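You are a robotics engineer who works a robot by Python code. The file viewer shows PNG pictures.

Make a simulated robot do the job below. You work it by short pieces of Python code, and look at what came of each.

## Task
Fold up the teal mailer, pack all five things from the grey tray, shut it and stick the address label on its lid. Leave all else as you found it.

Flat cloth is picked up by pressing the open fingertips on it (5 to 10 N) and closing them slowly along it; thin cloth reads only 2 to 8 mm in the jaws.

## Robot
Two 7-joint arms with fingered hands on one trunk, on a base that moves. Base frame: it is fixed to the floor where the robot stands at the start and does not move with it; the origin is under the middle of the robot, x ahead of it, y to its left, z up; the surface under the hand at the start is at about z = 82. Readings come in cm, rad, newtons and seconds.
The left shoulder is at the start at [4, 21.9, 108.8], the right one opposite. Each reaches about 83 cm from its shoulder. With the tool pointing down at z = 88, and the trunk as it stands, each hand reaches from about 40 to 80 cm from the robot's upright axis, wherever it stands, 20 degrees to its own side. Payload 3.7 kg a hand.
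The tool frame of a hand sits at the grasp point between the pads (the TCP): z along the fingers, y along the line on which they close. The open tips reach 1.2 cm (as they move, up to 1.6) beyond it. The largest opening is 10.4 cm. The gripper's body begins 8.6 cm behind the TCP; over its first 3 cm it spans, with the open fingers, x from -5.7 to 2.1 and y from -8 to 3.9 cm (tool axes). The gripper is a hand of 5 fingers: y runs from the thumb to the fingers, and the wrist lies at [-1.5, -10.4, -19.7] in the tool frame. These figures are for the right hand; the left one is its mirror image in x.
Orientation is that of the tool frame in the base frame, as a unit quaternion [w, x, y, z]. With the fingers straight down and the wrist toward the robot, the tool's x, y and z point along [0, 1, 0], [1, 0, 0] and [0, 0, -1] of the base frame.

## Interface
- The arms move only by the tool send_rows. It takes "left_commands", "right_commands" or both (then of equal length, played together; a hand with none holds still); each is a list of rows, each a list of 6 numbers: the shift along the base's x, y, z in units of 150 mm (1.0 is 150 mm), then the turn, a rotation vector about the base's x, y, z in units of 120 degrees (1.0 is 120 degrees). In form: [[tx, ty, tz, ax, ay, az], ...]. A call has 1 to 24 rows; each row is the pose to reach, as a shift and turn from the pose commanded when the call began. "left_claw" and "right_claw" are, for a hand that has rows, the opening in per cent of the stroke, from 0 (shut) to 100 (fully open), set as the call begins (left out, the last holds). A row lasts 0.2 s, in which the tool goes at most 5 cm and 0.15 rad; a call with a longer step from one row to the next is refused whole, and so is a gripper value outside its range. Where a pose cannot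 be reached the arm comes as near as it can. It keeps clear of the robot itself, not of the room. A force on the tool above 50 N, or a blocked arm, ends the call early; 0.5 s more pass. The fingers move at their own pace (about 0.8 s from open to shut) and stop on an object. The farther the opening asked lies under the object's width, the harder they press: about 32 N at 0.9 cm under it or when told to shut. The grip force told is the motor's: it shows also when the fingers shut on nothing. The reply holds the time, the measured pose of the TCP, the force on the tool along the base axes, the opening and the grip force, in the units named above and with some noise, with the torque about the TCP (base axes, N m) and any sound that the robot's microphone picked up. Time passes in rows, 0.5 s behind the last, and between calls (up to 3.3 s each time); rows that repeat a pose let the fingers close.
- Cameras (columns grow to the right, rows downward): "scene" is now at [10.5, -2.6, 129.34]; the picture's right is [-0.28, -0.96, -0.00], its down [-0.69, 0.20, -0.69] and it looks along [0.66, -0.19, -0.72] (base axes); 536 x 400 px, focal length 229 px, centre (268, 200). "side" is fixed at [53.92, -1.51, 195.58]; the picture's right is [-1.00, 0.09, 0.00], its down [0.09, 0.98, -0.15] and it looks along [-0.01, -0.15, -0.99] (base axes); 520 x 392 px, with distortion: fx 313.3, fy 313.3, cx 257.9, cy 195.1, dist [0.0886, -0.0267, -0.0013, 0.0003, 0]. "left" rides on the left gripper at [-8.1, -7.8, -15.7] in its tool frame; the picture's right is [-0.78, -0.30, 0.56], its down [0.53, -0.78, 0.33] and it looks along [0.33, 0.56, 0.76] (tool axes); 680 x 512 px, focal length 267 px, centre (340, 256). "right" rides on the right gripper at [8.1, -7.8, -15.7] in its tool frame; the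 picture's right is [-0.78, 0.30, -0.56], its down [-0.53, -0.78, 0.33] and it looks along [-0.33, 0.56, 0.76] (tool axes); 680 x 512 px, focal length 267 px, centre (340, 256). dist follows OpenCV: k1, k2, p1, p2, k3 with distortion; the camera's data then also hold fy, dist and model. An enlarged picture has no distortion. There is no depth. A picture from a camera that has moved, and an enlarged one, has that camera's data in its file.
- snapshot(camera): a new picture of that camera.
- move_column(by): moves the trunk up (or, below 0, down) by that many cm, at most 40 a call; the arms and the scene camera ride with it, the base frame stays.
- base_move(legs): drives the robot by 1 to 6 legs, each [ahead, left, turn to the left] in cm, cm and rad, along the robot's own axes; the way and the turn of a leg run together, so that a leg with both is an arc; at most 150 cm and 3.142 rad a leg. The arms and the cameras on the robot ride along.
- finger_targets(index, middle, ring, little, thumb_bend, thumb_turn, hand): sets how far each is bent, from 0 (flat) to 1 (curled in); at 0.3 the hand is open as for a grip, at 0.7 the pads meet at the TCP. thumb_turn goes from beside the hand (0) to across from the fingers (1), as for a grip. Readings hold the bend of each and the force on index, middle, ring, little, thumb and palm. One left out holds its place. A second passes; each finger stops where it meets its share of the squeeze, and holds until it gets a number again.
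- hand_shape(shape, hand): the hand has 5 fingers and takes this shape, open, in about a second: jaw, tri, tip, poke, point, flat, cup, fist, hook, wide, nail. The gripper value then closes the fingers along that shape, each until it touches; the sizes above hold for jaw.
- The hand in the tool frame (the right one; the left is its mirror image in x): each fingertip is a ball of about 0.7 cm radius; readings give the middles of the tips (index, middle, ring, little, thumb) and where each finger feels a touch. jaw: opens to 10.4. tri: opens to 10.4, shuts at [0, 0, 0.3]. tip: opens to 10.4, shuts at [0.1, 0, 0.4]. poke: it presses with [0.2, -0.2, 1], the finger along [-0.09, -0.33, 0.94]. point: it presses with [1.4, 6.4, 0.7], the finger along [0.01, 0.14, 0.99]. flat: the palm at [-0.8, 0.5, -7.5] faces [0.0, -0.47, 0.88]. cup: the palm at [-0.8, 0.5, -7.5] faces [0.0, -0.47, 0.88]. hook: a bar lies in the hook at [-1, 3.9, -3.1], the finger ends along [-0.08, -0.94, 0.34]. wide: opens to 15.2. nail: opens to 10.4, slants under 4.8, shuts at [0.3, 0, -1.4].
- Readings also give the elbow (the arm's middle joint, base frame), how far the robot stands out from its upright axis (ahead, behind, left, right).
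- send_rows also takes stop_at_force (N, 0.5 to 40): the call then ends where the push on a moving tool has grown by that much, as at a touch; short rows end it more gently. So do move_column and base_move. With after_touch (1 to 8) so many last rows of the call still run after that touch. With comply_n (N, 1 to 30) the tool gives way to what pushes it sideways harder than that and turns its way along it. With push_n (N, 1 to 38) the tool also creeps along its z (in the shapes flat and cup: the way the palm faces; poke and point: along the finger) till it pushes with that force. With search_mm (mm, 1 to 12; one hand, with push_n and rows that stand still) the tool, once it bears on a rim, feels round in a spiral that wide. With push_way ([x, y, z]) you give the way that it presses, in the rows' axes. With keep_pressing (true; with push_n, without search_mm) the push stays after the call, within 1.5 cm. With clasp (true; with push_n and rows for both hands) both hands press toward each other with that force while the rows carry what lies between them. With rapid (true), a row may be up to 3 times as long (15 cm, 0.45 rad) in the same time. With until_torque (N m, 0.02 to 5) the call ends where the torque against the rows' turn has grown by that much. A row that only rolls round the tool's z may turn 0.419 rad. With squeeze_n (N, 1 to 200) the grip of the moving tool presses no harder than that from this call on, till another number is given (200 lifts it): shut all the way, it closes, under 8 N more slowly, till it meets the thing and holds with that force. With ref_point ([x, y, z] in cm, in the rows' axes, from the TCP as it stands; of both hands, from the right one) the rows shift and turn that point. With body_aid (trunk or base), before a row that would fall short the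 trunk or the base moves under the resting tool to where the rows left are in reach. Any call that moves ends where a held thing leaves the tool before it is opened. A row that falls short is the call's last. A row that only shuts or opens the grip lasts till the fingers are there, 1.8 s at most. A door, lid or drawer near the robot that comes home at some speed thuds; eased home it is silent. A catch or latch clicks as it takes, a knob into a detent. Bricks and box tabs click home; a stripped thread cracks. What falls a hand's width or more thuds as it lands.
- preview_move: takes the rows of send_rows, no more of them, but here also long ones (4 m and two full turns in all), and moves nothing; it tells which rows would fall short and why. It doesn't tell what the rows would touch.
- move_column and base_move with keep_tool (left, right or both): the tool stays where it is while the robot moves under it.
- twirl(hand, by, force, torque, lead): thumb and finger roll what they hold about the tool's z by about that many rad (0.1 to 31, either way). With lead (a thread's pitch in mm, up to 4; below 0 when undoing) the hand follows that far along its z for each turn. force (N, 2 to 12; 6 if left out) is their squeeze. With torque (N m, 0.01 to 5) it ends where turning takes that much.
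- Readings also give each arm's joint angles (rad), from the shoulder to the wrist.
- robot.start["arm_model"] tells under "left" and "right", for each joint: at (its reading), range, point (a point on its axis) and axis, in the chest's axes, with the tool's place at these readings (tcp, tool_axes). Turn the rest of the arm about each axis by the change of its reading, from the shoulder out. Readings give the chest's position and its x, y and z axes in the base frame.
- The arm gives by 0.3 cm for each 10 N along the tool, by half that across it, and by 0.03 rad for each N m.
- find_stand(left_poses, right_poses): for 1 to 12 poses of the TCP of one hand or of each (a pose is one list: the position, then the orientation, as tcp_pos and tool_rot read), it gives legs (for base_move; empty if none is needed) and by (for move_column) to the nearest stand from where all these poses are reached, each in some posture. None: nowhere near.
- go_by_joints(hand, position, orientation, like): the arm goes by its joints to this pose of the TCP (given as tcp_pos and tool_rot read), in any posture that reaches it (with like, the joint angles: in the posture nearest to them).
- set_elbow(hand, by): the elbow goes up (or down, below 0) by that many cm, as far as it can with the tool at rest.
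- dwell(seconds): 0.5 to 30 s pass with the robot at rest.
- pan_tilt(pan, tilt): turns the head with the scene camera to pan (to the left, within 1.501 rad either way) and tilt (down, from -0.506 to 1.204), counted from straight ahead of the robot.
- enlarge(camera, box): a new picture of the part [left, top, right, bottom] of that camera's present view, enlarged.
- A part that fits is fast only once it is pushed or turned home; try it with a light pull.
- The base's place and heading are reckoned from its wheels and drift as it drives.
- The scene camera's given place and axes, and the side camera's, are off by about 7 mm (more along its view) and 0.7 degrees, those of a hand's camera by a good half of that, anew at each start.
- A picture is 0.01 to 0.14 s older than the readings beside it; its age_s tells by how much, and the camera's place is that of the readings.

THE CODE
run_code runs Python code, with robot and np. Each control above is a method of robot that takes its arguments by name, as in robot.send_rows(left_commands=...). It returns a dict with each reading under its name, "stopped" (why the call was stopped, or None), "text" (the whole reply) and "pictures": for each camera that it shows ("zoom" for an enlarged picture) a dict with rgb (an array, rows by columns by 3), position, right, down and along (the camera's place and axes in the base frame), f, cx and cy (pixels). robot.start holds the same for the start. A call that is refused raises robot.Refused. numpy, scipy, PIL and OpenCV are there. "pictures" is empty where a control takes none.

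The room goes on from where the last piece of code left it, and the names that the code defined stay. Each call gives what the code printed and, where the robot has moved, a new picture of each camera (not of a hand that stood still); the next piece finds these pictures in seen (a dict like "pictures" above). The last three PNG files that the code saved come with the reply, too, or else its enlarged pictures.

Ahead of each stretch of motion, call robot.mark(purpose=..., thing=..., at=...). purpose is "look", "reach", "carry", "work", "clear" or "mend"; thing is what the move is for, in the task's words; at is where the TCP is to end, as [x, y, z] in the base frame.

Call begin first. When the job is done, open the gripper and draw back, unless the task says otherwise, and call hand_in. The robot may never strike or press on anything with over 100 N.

Request:
begin()

```text
The code runs in /workdir/runs/start0.
time_s: 0.0
left_tcp_pos: [58.64, 6.4, 104.03]
left_tool_rot: [-0.002, 0.707, 0.707, 0.001]
left_ft_force: [-0.1, 0.7, 0.8]
left_torque: [0.04, 0.01, -0.02]
left_width: 10.36
left_gripper_force: 0.1
left_shape: jaw
left_bend: [0.3, 0.3, 0.3, 0.3, 0.3, 0.97]
left_finger forces: [0.0, 0.0, 0.0, 0.0, 0.1, 0.1]
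left_fingertips: [[-0.6, 5.8, 0.34], [1.15, 5.89, 0.41], [2.82, 6.03, 0.09], [4.33, 5.68, -1.87], [0.04, -5.86, 0.19]]
left_joint angles: [1.653, 0.354, -1.192, 1.442, 1.028, -1.644, 0.963]
left_elbow: [34.22, 31.2, 112.0]
right_tcp_pos: [42.99, -36.89, 107.13]
right_tool_rot: [-0.001, 0.707, 0.707, 0.0]
right_ft_force: [1.3, -0.4, -0.5]
right_torque: [-0.04, 0.01, -0.01]
right_width: 10.36
right_gripper_force: 0.0
right_shape: jaw
right_bend: [0.3, 0.3, 0.3, 0.3, 0.3, 0.97]
right_finger forces: [0.0, 0.0, 0.0, 0.0, 0.0, 0.0]
right_fingertips: [[0.62, 5.78, 0.3], [-1.14, 5.92, 0.47], [-2.78, 5.92, -0.06], [-4.27, 5.68, -1.95], [0.05, -5.89, 0.24]]
right_joint angles: [1.279, 1.236, -0.539, 1.955, -1.78, 1.778, -2.594]
right_elbow: [15.34, -51.36, 107.31]
trunk travel left (down, up): [-32.5, 14.6]
robot x, y, heading: [0.07, -0.21, 0.006]
stands out: [66.3, 38.6, 38.6, 59.2]
chest position: [0.27, -0.21, 108.74]
chest axes: [[1.0, 0.0, -0.0019], [0.0, 1.0, 0.0015], [0.0019, -0.0015, 1.0]]
head pan, tilt: [-0.284, 0.806]
at 0 s; pictures: scene, right, left, side
```

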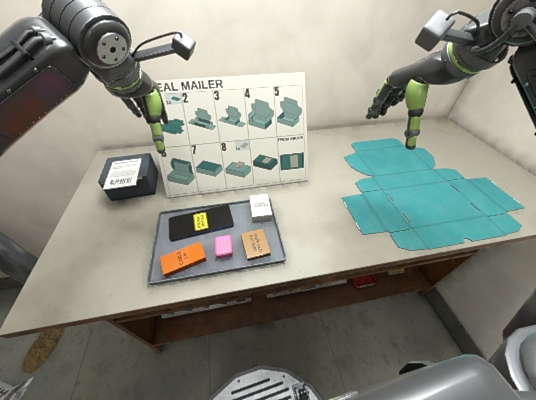

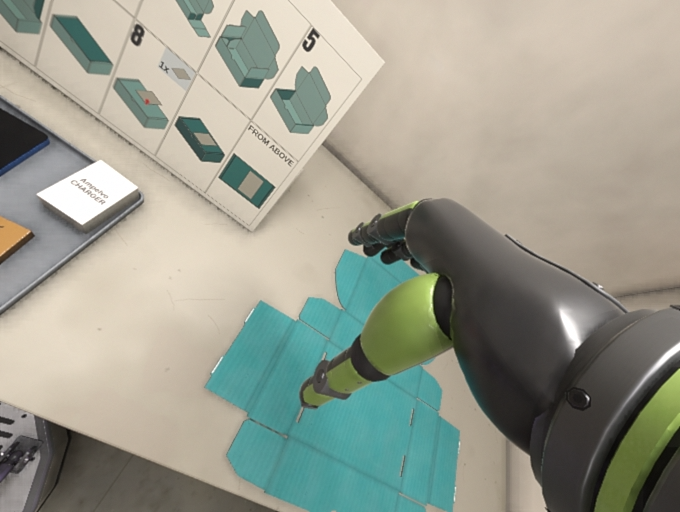

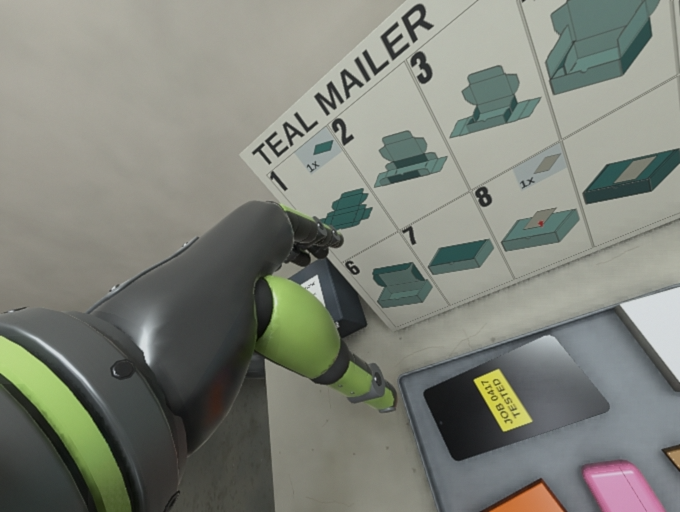

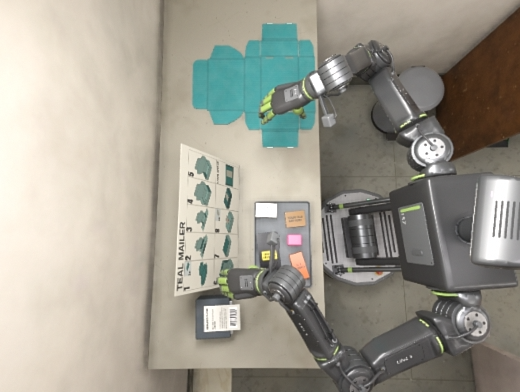

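```python
import numpy as np, cv2
from PIL import Image
print(robot.start.keys())
for k,v in robot.start['pictures'].items():
    print(k,{a:(b if a!='rgb' else b.shape) for a,b in v.items()})
print(robot.start['arm_model'])
def sv(p,name):
    Image.fromarray(p['rgb']).save(name)
z=robot.enlarge(camera='scene',box=[150,65,320,200]); sv(z['pictures']['zoom'],'a.png')
print({a:(b if a!='rgb' else b.shape) for a,b in z['pictures']['zoom'].items()})
z=robot.enlarge(camera='side',box=[170,135,250,305]); sv(z['pictures']['zoom'],'b.png')
z=robot.enlarge(camera='side',box=[180,10,330,160]); sv(z['pictures']['zoom'],'c.png')
```

```text
dict_keys(['stopped', 'text', 'time_s', 'left_tcp_pos', 'left_tool_rot', 'left_ft_force', 'left_torque', 'left_width', 'left_gripper_force', 'left_shape', 'left_bend', 'left_finger forces', 'left_fingertips', 'left_joint angles', 'left_elbow', 'right_tcp_pos', 'right_tool_rot', 'right_ft_force', 'right_torque', 'right_width', 'right_gripper_force', 'right_shape', 'right_bend', 'right_finger forces', 'right_fingertips', 'right_joint angles', 'right_elbow', 'trunk travel left (down, up)', 'robot x, y, heading', 'stands out', 'chest position', 'chest axes', 'head pan, tilt', 'pictures', 'arm_model'])
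scene {'position': array([ 10.5 ,  -2.6 , 129.34]), 'right': array([-2.813e-01, -9.596e-01, -9.000e-04]), 'down': array([-0.6935,  0.2039, -0.691 ]), 'along': array([ 0.6633, -0.1937, -0.7229]), 'f': 228.8, 'cx': 268.0, 'cy': 200.0, 'age_s': 0.037, 'rgb': (400, 536, 3)}
right {'position': array([ 35.34, -28.88, 122.85]), 'right': array([ 0.2955, -0.7776,  0.555 ]), 'down': array([-0.7776, -0.5332, -0.3331]), 'along': array([ 0.5551, -0.3332, -0.7622]), 'f': 267.0, 'cx': 340.0, 'cy': 256.0, 'age_s': 0.049, 'rgb': (512, 680, 3)}
left {'position': array([ 50.86,  -1.5 , 119.67]), 'right': array([-0.2961, -0.776 , -0.5569]), 'down': array([-0.778 ,  0.5342, -0.3308]), 'along': array([ 0.5542,  0.3353, -0.7619]), 'f': 267.0, 'cx': 340.0, 'cy': 256.0, 'age_s': 0.028, 'rgb': (512, 680, 3)}
side {'position': array([ 53.92,  -1.51, 195.58]), 'right': array([-0.9956,  0.0934,  0.    ]), 'down': array([ 0.0924,  0.9845, -0.149 ]), 'along': array([-0.0139, -0.1483, -0.9888]), 'f': 313.3, 'cx': 257.9, 'cy': 195.1, 'fy': 313.3, 'dist': array([ 0.0886, -0.0267, -0.0013,  0.0003,  0.    ]), 'model': 'radial', 'age_s': 0.068, 'rgb': (392, 520, 3)}
{'left': {'at': [1.653, 0.35517, -1.19154, 1.44182, 1.028, -1.64497, 0.96395], 'range': [[-1.15192, 2.96706], [-0.40143, 2.56563], [-2.56563, 2.56563], [0.03491, 2.51327], [-2.86234, 2.86234], [-2.00713, 2.00713], [-3.00197, 3.00197]], 'point': [[3.8, 15.22, 0.04], [3.8, 22.07, 0.03], [12.69, 25.38, 0.78], [34.01, 31.36, 3.31], [39.62, 24.61, 7.15], [47.75, 8.31, 15.19], [51.07, 8.3, 10.81]], 'axis': [[0.0, -1.0, 0.0015], [-0.084, 0.0015, 0.9965], [-0.9343, -0.3478, -0.0782], [0.2063, -0.3485, -0.9143], [-0.4085, 0.8184, -0.4041], [-0.6548, -0.5712, -0.495], [-0.604, 0.0016, 0.797]], 'slides': [False, False, False, False, False, False, False],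 'tcp': [58.25, 6.77, -4.5], 'tool_axes': [[0.0, 1.0, -0.002], [1.0, 0.0, 0.0027], [0.0027, -0.002, -1.0]]}, 'right': {'at': [1.27898, 1.23622, -0.53896, 1.95407, -1.78024, 1.77919, -2.59391], 'range': [[-1.15192, 2.96706], [-0.40143, 2.56563], [-2.56563, 2.56563], [0.03491, 2.51327], [-2.86234, 2.86234], [-2.00713, 2.00713], [-3.00197, 3.00197]], 'point': [[3.8, -14.9, 0.09], [3.8, -21.76, 0.1], [6.79, -30.75, -0.78], [15.19, -51.38, -1.47], [21.38, -48.22, 5.13], [32.14, -38.06, 18.45], [35.47, -38.07, 14.06]], 'axis': [[0.0, -1.0, 0.0015], [-0.286, -0.0014, -0.9582], [0.3146, -0.9447, -0.0925], [-0.6301, -0.2807, 0.724], [0.5407, 0.5105, 0.6685], [-0.4142, 0.8533, -0.3166], [0.6045, -0.0022, -0.7966]], 'slides': [False, False, False, False, False, False, False], 'tcp': [42.65, -36.61, -1.25], 'tool_axes': [[0.0007, 1.0, -0.0023], [1.0, -0.0007, 0.0033], [0.0033, -0.0023, -1.0]]}}
{'position': array([ 10.5 ,  -2.6 , 129.34]), 'right': array([-2.813e-01, -9.596e-01, -9.000e-04]), 'down': array([-0.6935,  0.2039, -0.691 ]), 'along': array([ 0.6633, -0.1937, -0.7229]), 'f': 677.9, 'cx': 365.8, 'cy': 400.0, 'age_s': 0.037, 'rgb': (400, 536, 3)}
at 0 s; pictures: a.png, b.png, c.png
```

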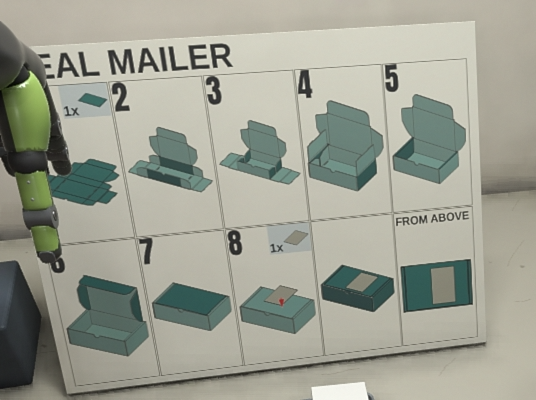

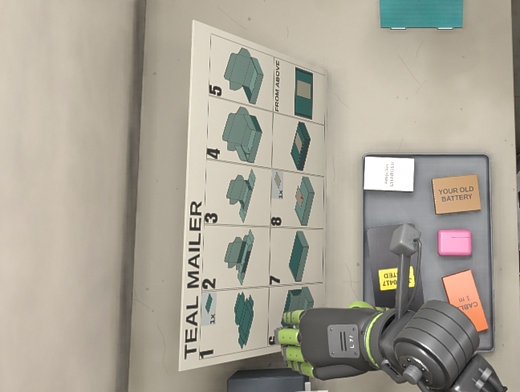

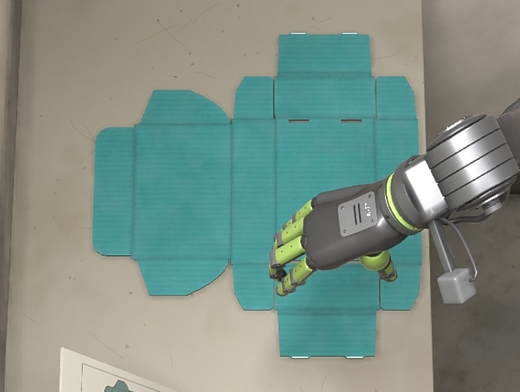

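```python
def Z(cam,box,name,scale=2):
    z=robot.enlarge(camera=cam,box=box)['pictures']['zoom']
    im=Image.fromarray(z['rgb']); im=im.resize((im.width*scale,im.height*scale),Image.LANCZOS); im.save(name)
    return z
Z('left',[340,40,560,210],'a.png')
Z('left',[480,0,680,150],'b.png')
Z('left',[350,140,680,330],'c.png')
```

```text
at 0 s; pictures: a.png, b.png, c.png
```

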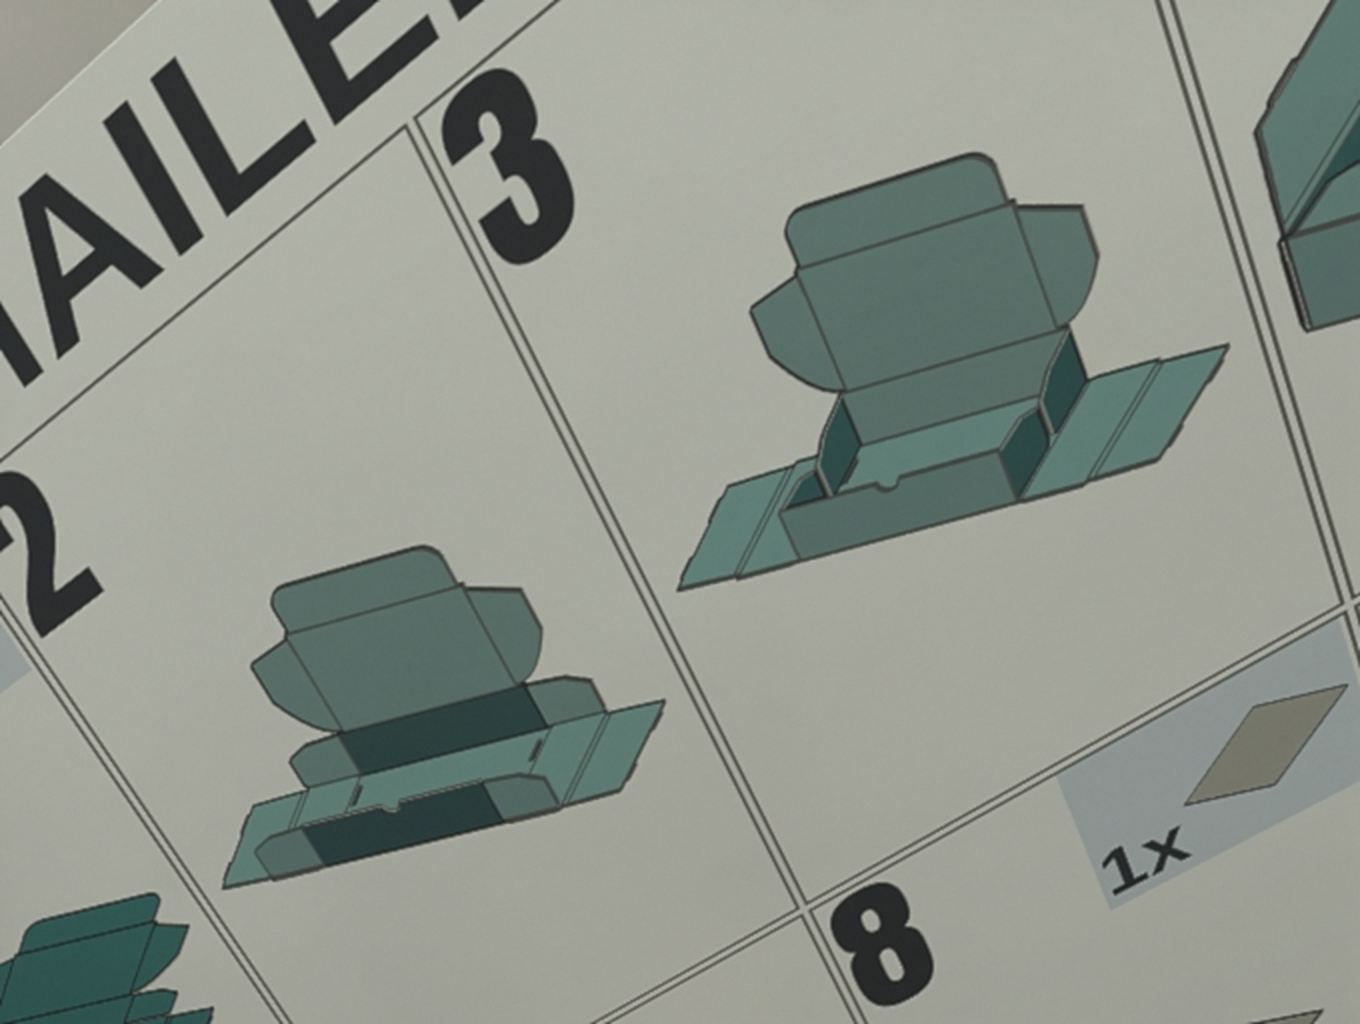

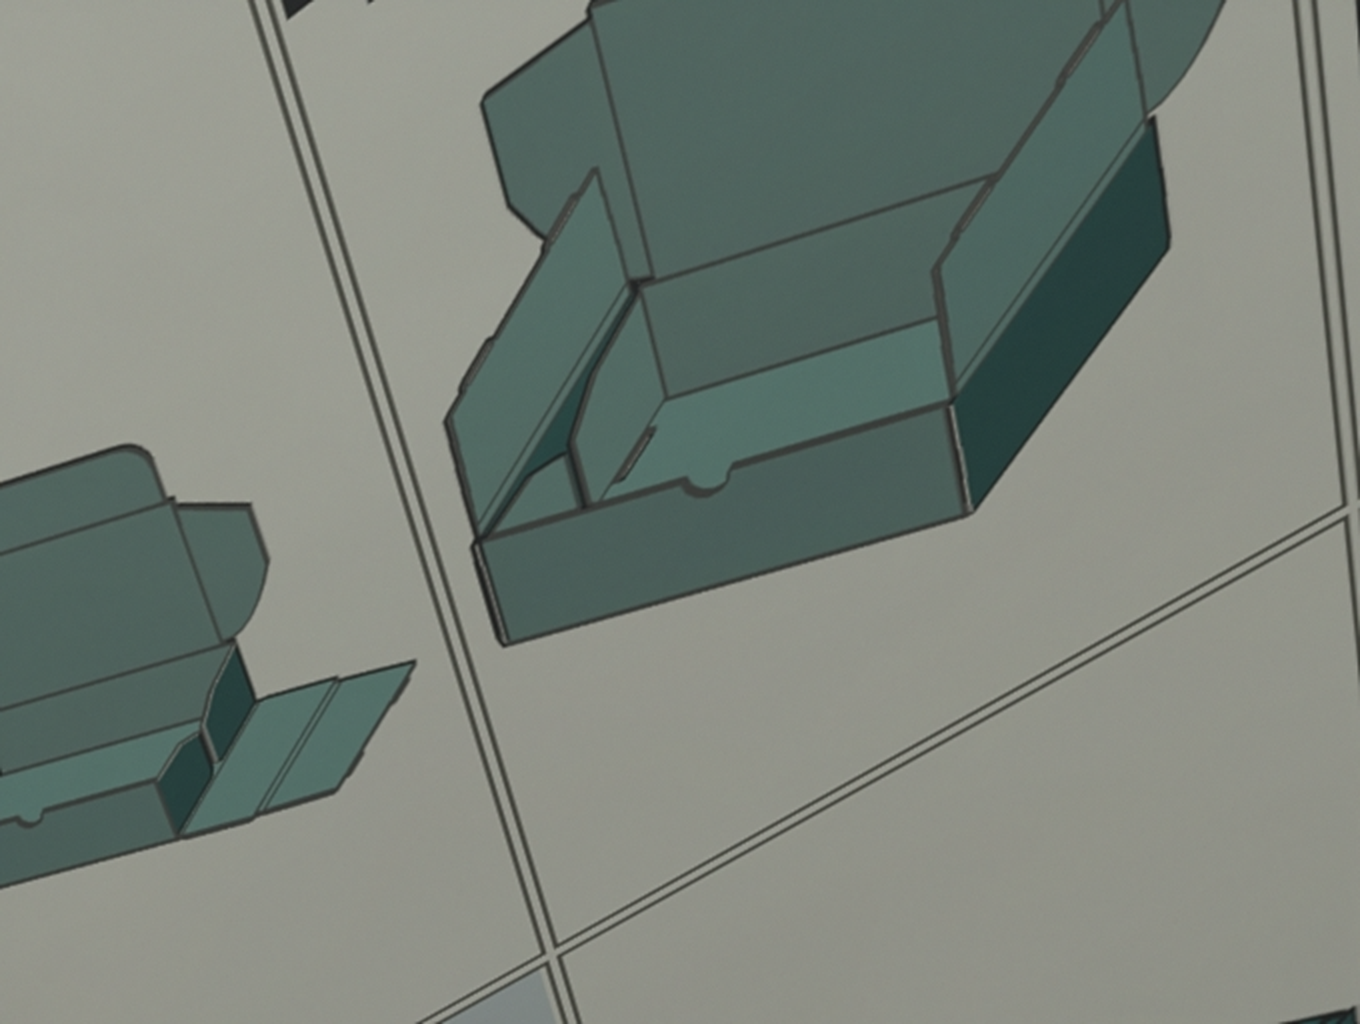

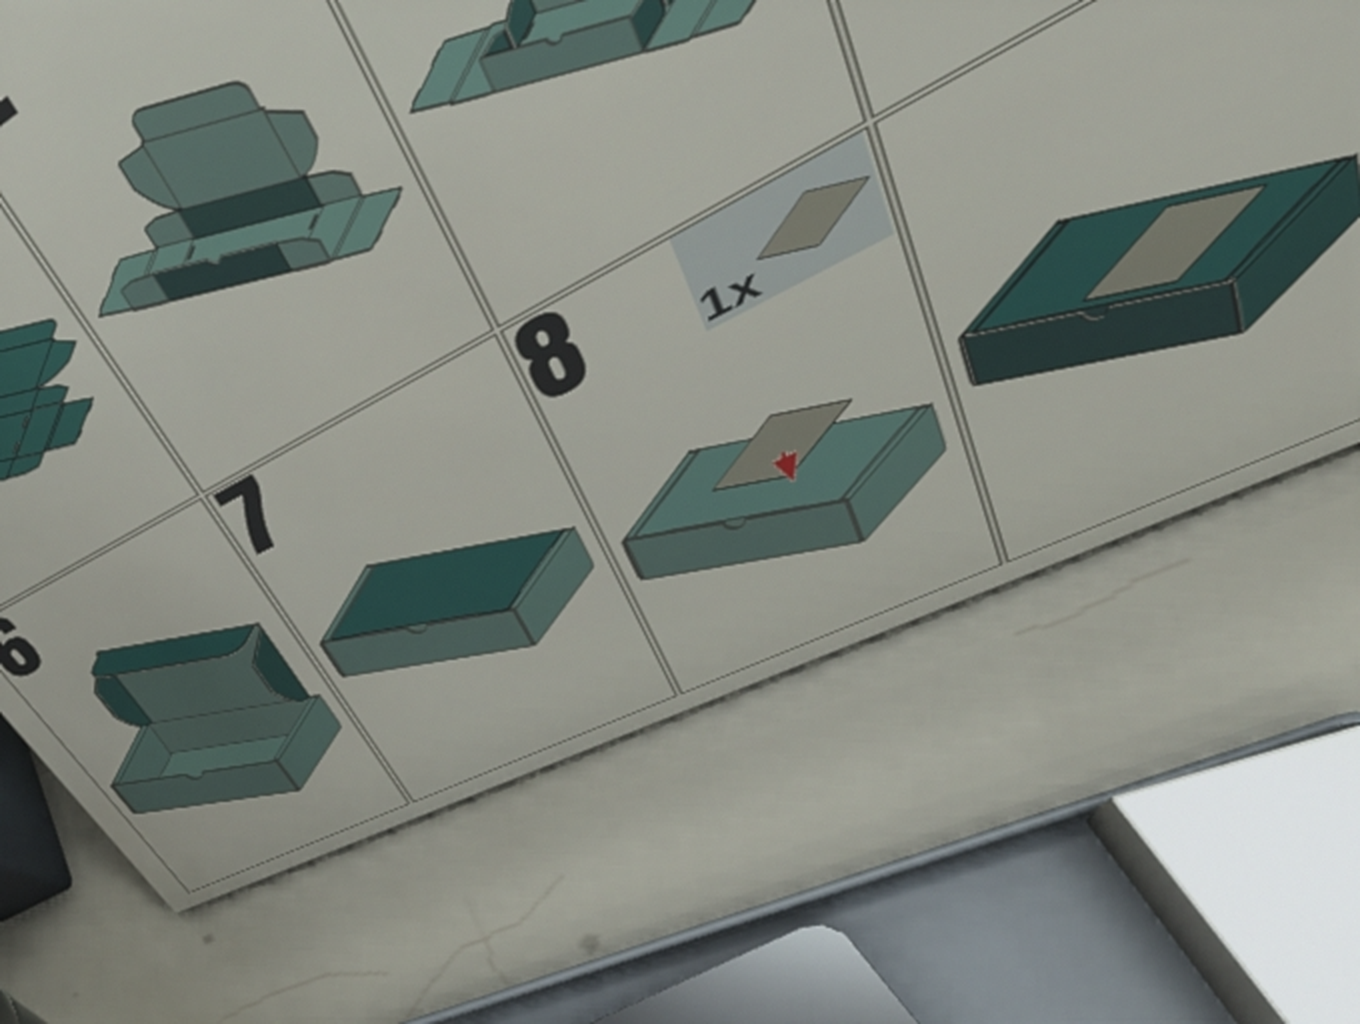

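```python
Z('right',[170,0,370,150],'a.png')
Z('right',[90,50,310,220],'b.png')
Z('scene',[85,135,175,215],'c.png')
```

```text
at 0 s; pictures: a.png, b.png, c.png
```

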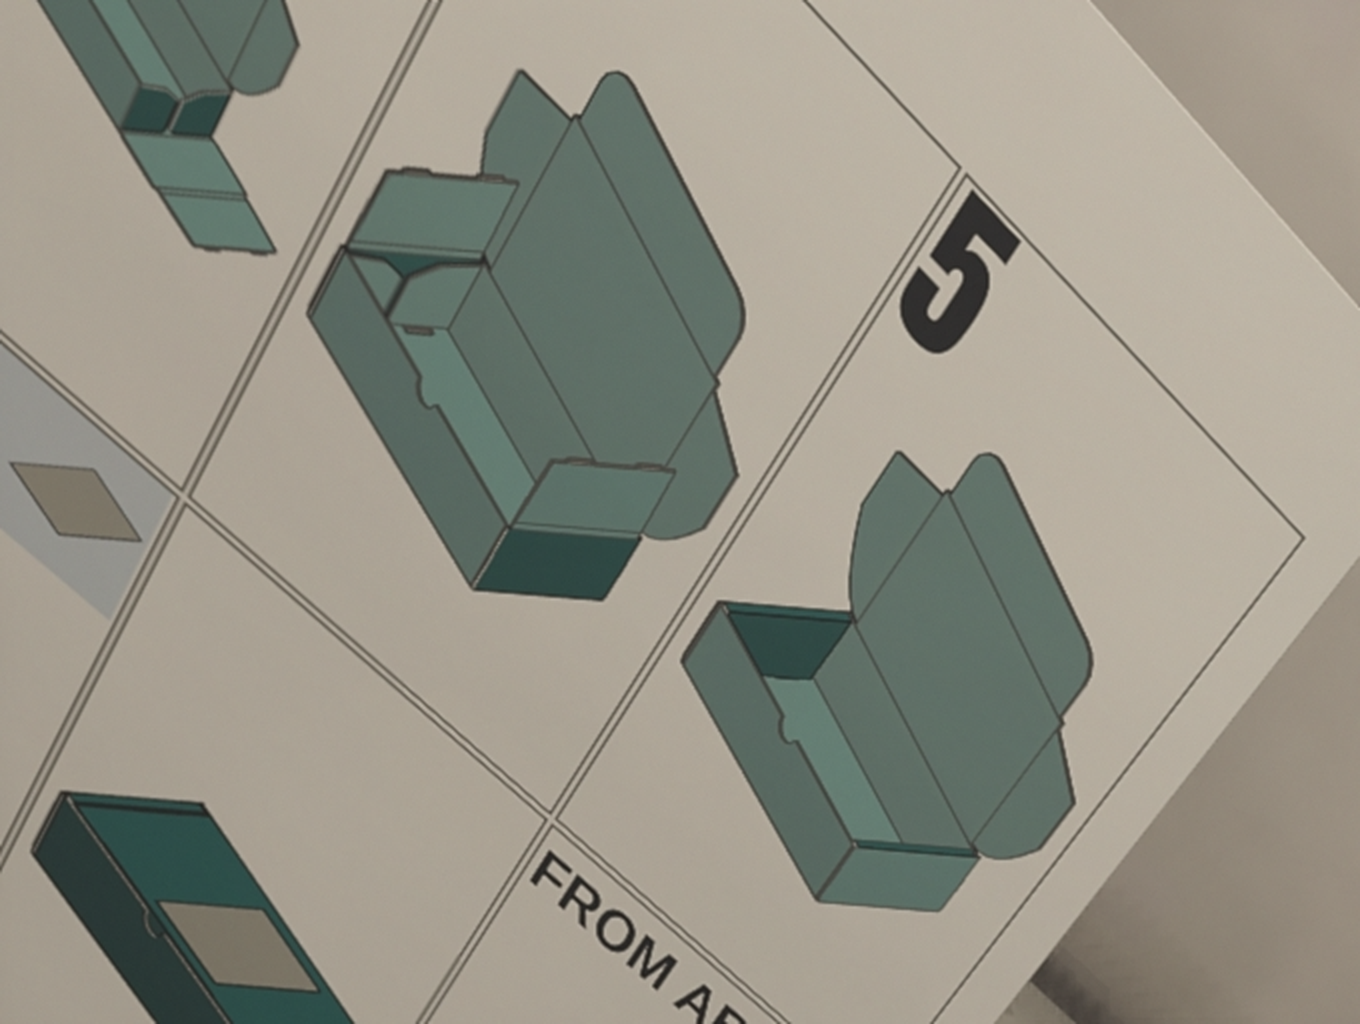

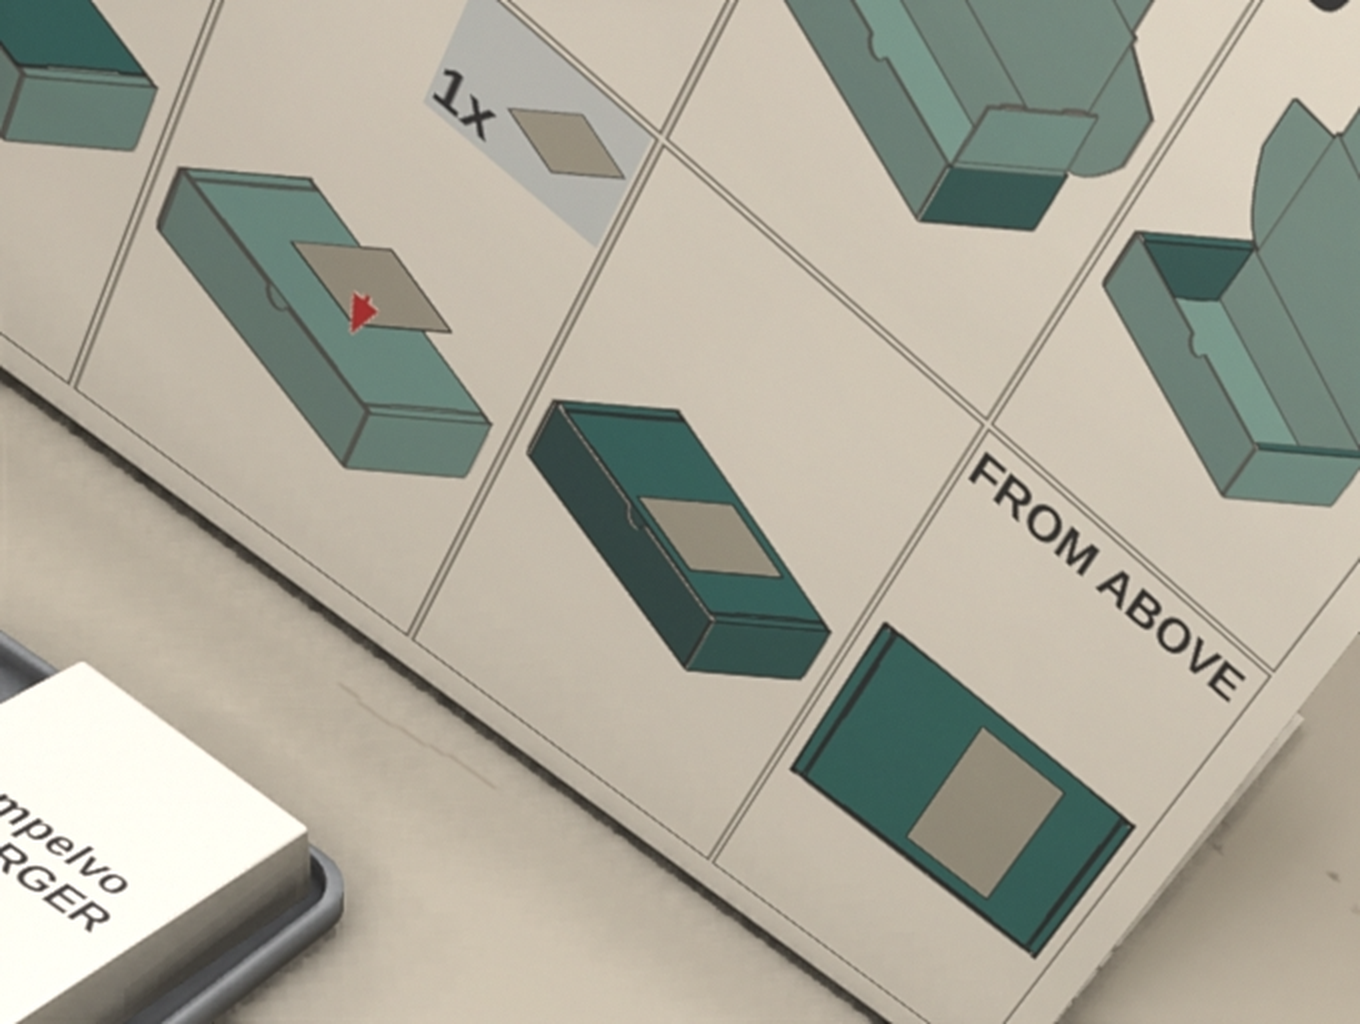

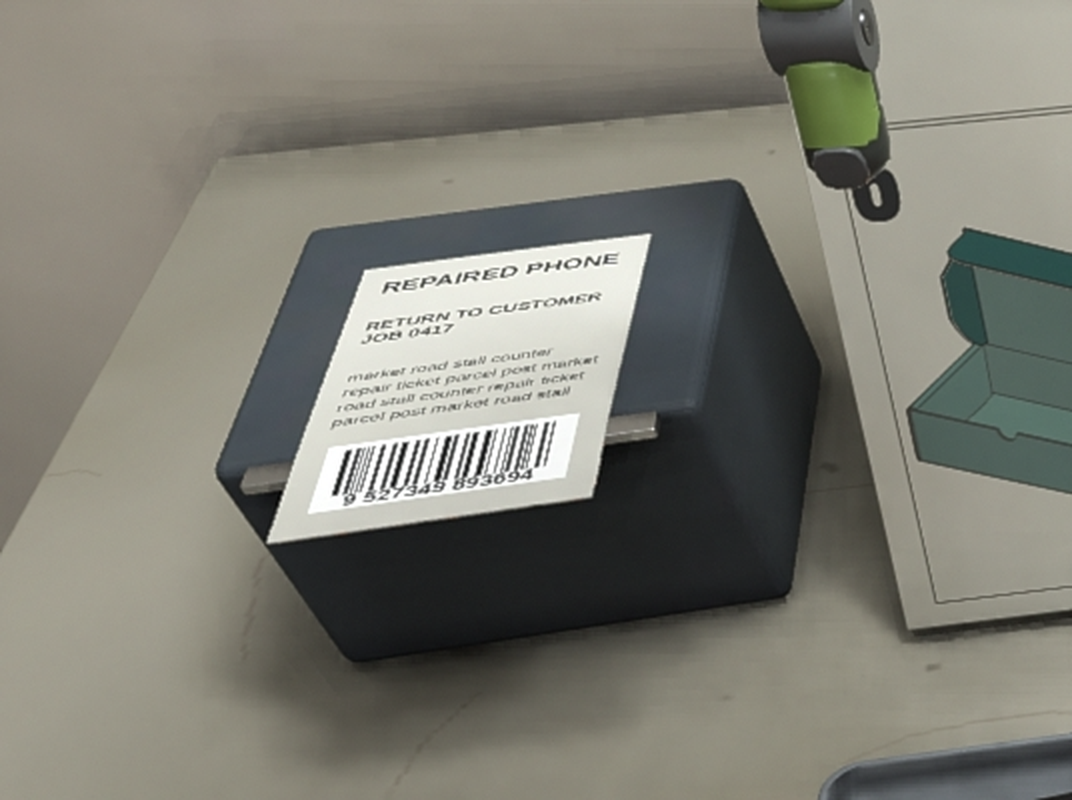

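```python
def ray(p,u,v):
    x=(u-p['cx'])/p['f']; y=(v-p['cy'])/p.get('fy',p['f'])
    if 'dist' in p and p['dist'] is not None:
        K=np.array([[p['f'],0,p['cx']],[0,p.get('fy',p['f']),p['cy']],[0,0,1.]])
        x,y=cv2.undistortPoints(np.array([[[u,v]]],float),K,np.array(p['dist'],float))[0,0]
    d=p['along']+x*p['right']+y*p['down']; return d/np.linalg.norm(d)
def hit(p,u,v,z):
    d=ray(p,u,v); return p['position']+d*(z-p['position'][2])/d[2]
def proj(p,P):
    P=np.asarray(P,float); Q=P-p['position']
    zc=Q@p['along']; x=(Q@p['right'])/zc; y=(Q@p['down'])/zc
    if 'dist' in p and p['dist'] is not None:
        k1,k2,p1,p2,k3=p['dist']; r2=x*x+y*y; s=1+k1*r2+k2*r2*r2+k3*r2**3
        x,y=x*s+2*p1*x*y+p2*(r2+2*x*x), y*s+p1*(r2+2*y*y)+2*p2*x*y
    return np.stack([p['cx']+p['f']*x,p['cy']+p.get('fy',p['f'])*y],-1)
def tri(obs):
    A=np.zeros((3,3));b=np.zeros(3)
    for p,u,v in obs:
        d=ray(p,u,v);M=np.eye(3)-np.outer(d,d);A+=M;b+=M@p['position']
    X=np.linalg.solve(A,b)
    return X,[round(float(np.linalg.norm(np.cross(X-p['position'],ray(p,u,v)))),2) for p,u,v in obs]
def ortho(p,xr,yr,z,s=20,grid=5,name=None):
    # picture: up = +x, left = +y
    xs=np.arange(xr[1],xr[0],-1/s); ys=np.arange(yr[1],yr[0],-1/s)
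    Y,X=np.meshgrid(ys,xs); P=np.stack([X,Y,np.full_like(X,z)],-1)
    uv=proj(p,P).astype(np.float32)
    im=cv2.remap(p['rgb'],uv[...,0],uv[...,1],cv2.INTER_CUBIC)
    im=np.ascontiguousarray(im)
    if grid:
        for x in np.arange(np.ceil(xr[0]/grid)*grid,xr[1],grid):
            r=int(round((xr[1]-x)*s)); cv2.line(im,(0,r),(12,r),(255,0,0),1); cv2.putText(im,'%g'%x,(14,r+4),0,0.4,(255,0,0),1)
            for y in np.arange(np.ceil(yr[0]/grid)*grid,yr[1],grid):
                c=int(round((yr[1]-y)*s)); cv2.drawMarker(im,(c,r),(255,0,0),cv2.MARKER_CROSS,6,1)
        for y in np.arange(np.ceil(yr[0]/grid)*grid,yr[1],grid):
            c=int(round((yr[1]-y)*s)); cv2.putText(im,'%g'%y,(c-10,12),0,0.4,(255,0,0),1)
    if name: Image.fromarray(im).save(name)
    return im
S0=robot.start['pictures']
zs=robot.enlarge(camera='side',box=[180,10,330,160])['pictures']['zoom']
zc=robot.enlarge(camera='scene',box=[335,125,535,265])['pictures']['zoom']
zr=robot.enlarge(camera='right',box=[180,235,480,512])['pictures']['zoom']
ortho(zs,(30,85),(-75,-15),82,18,5,'a.png');ortho(zc,(30,85),(-75,-15),82,18,5,'b.png');ortho(zr,(30,85),(-75,-15),82,18,5,'c.png')
```

```text
at 0 s; pictures: a.png, b.png, c.png
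```

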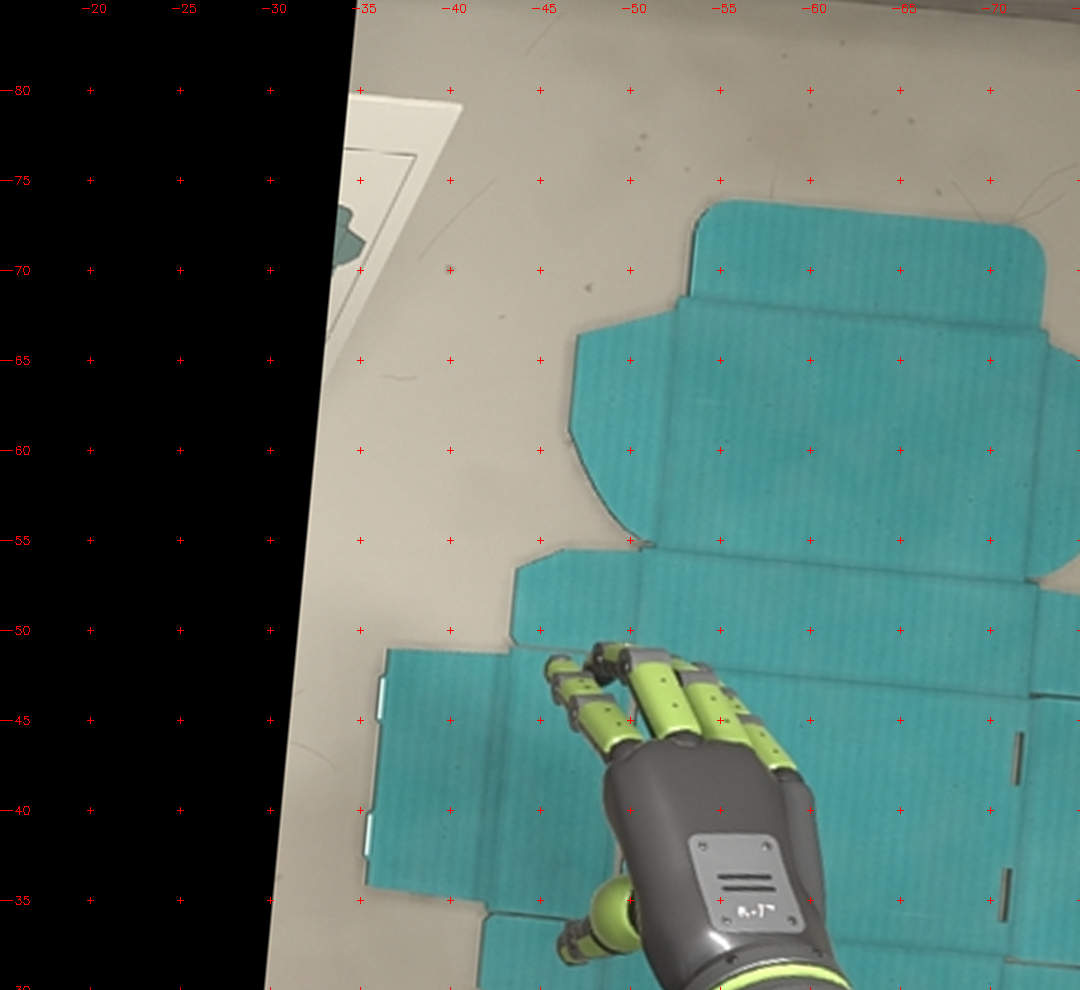

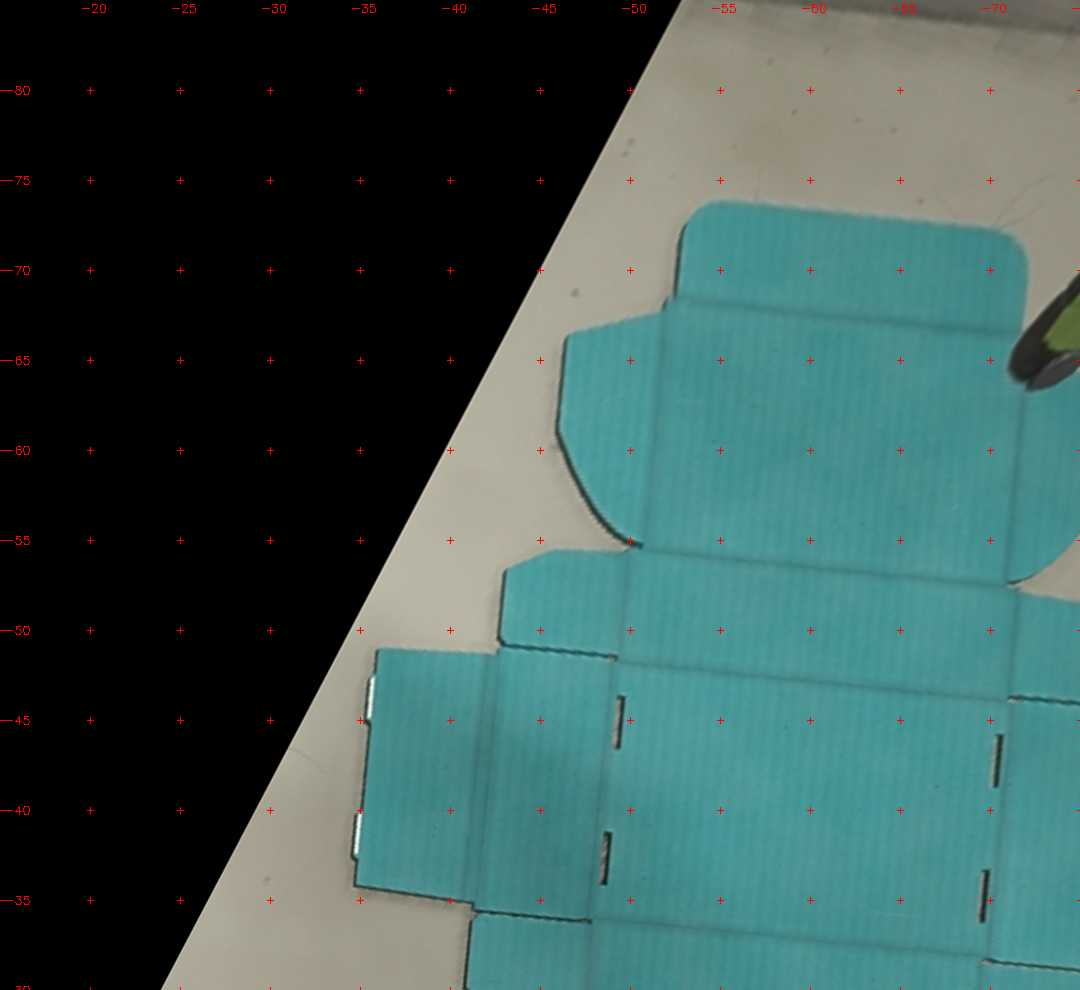

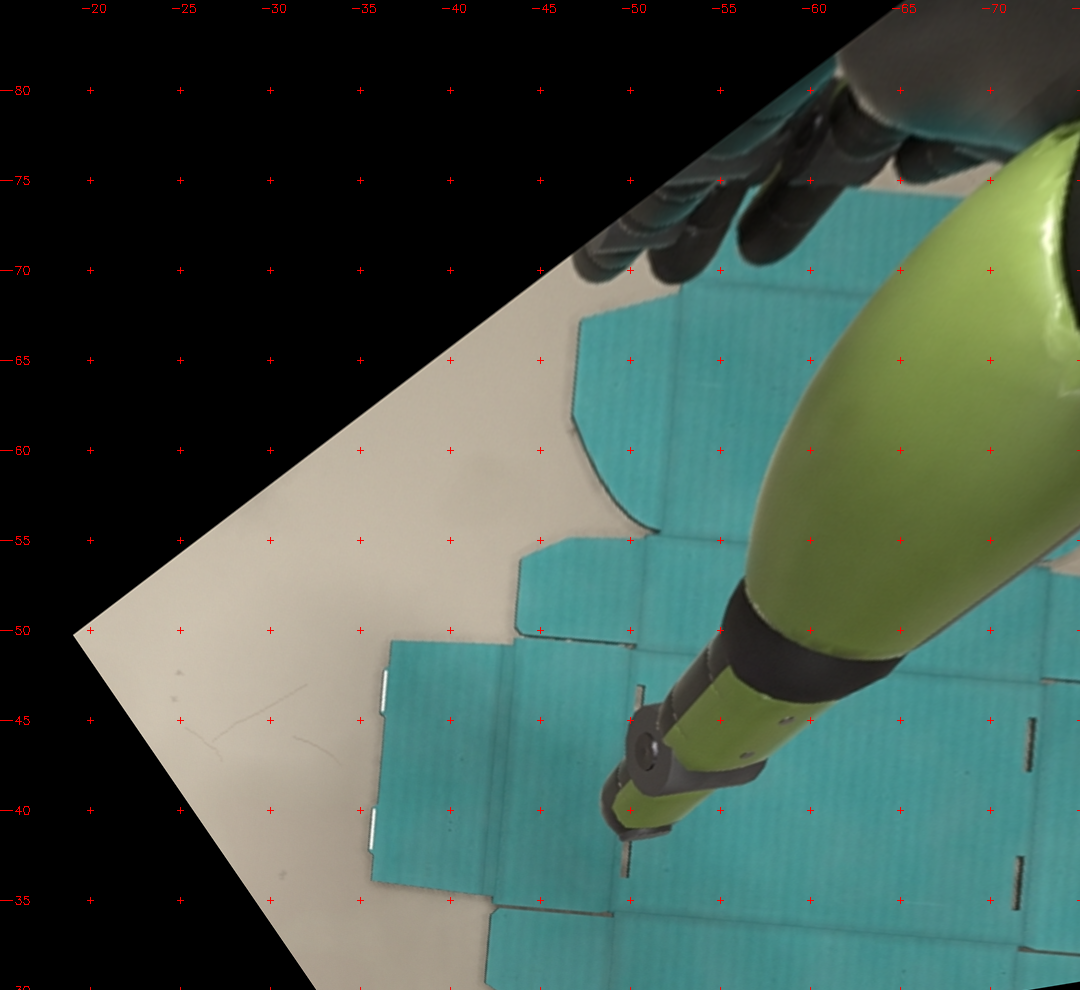

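```python
ortho(zs,(22,80),(-92,-28),82,18,5,'a.png')
Z('scene',[335,125,535,265],'b.png')
ortho(S0['side'],(10,100),(-100,60),82,8,10,'c.png')
```

```text
at 0 s; pictures: a.png, b.png, c.png
```

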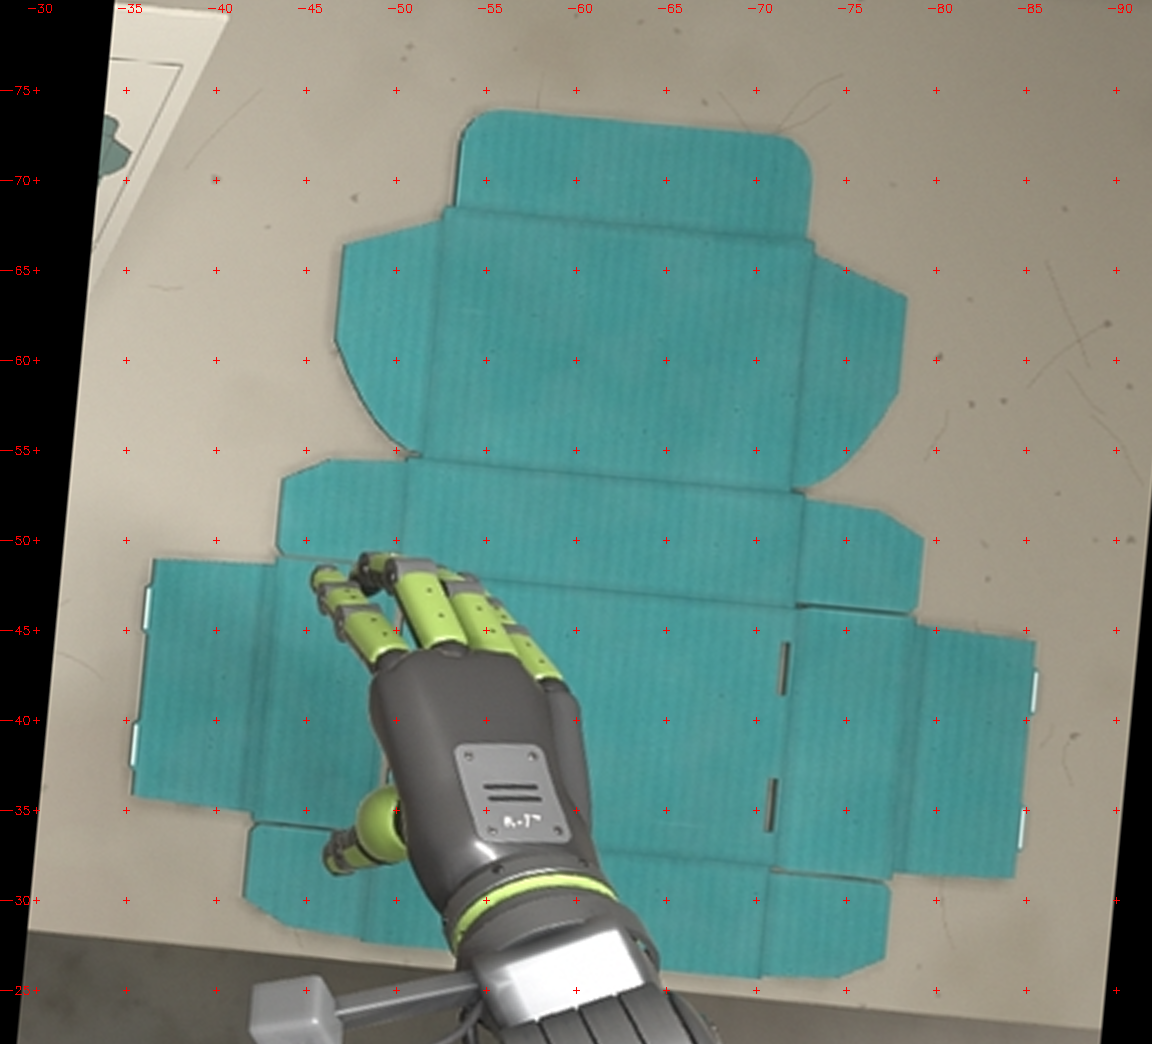

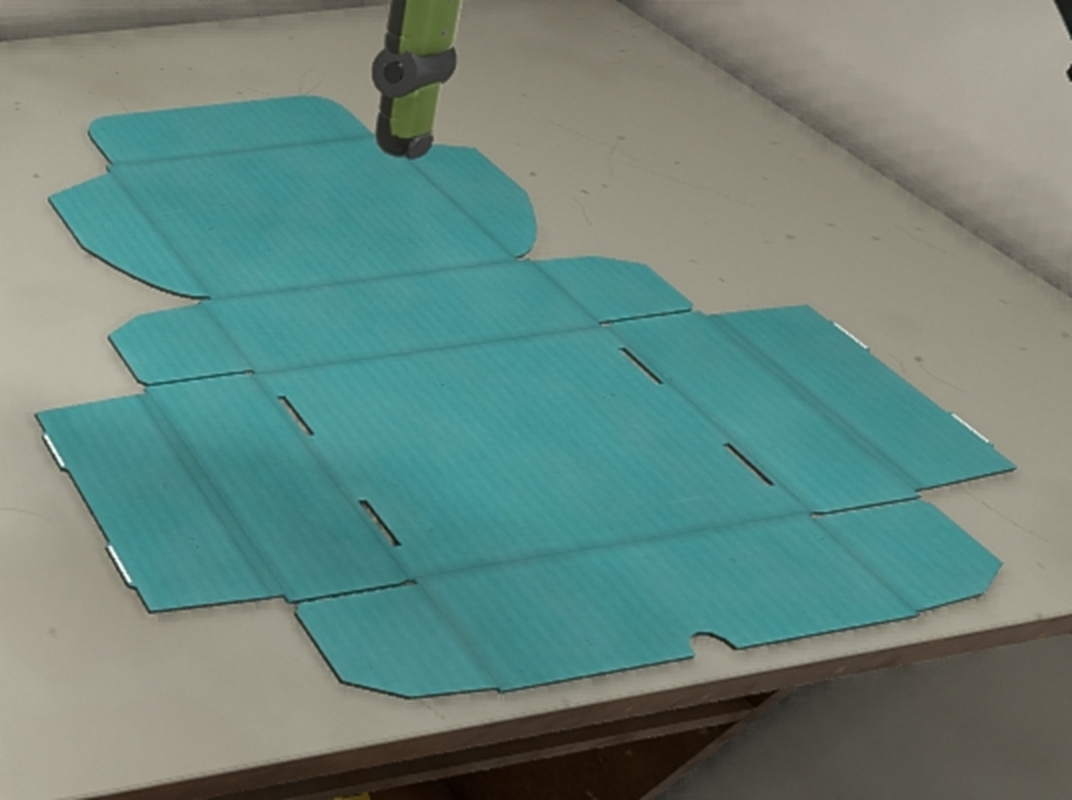

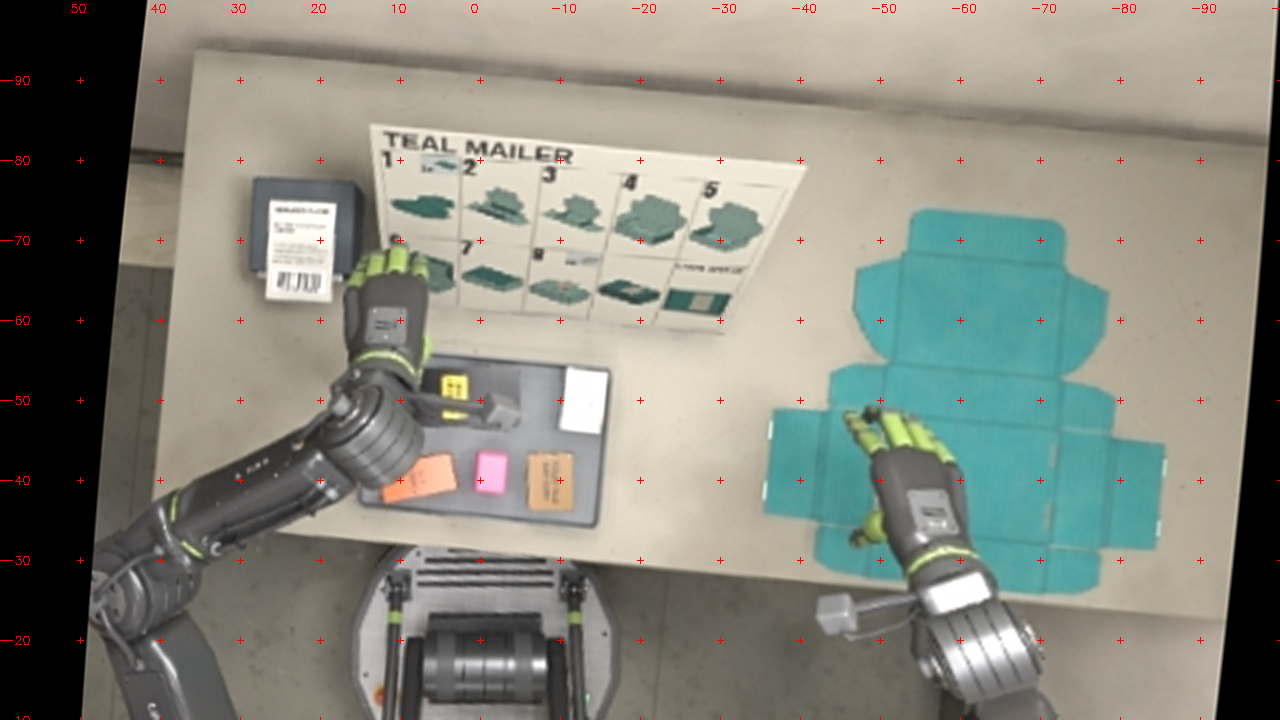

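```python
Z('side',[300,0,520,200],'a.png')
Z('right',[195,290,315,400],'b.png')
Z('right',[280,335,380,430],'c.png')
for z in (0,30,40,60):
    print(z,[hit(S0['side'],u,v,z).round(1).tolist() for u,v in [(405,68),(372,105),(405,140),(444,100),(440,85),(520,12),(470,165),(355,192),(355,282),(326,215)]])
```

```text
0 [[-52.1, -105.2, -0.0], [-27.9, -82.6, 0.0], [-45.1, -57.3, 0.0], [-73.0, -80.8, 0.0], [-72.1, -91.1, -0.0], [-129.3, -134.3, 0.0], [-81.3, -37.2, 0.0], [-9.6, -27.1, 0.0], [-1.7, 27.0, 0.0], [10.1, -14.4, 0.0]]
30 [[-35.8, -89.3, 30.0], [-15.3, -70.2, 30.0], [-29.9, -48.7, 30.0], [-53.5, -68.7, 30.0], [-52.8, -77.4, 30.0], [-101.2, -114.0, 30.0], [-60.5, -31.8, 30.0], [0.1, -23.2, 30.0], [6.8, 22.6, 30.0], [16.8, -12.4, 30.0]]
40 [[-30.4, -84.0, 40.0], [-11.2, -66.0, 40.0], [-24.9, -45.9, 40.0], [-47.0, -64.6, 40.0], [-46.3, -72.8, 40.0], [-91.8, -107.2, 40.0], [-53.6, -29.9, 40.0], [3.4, -21.9, 40.0], [9.7, 21.1, 40.0], [19.1, -11.8, 40.0]]
60 [[-19.5, -73.4, 60.0], [-2.8, -57.7, 60.0], [-14.7, -40.2, 60.0], [-34.0, -56.5, 60.0], [-33.4, -63.6, 60.0], [-73.1, -93.6, 60.0], [-39.8, -26.3, 60.0], [9.9, -19.2, 60.0], [15.3, 18.2, 60.0], [23.6, -10.4, 60.0]]
at 0 s; pictures: a.png, b.png, c.png
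```

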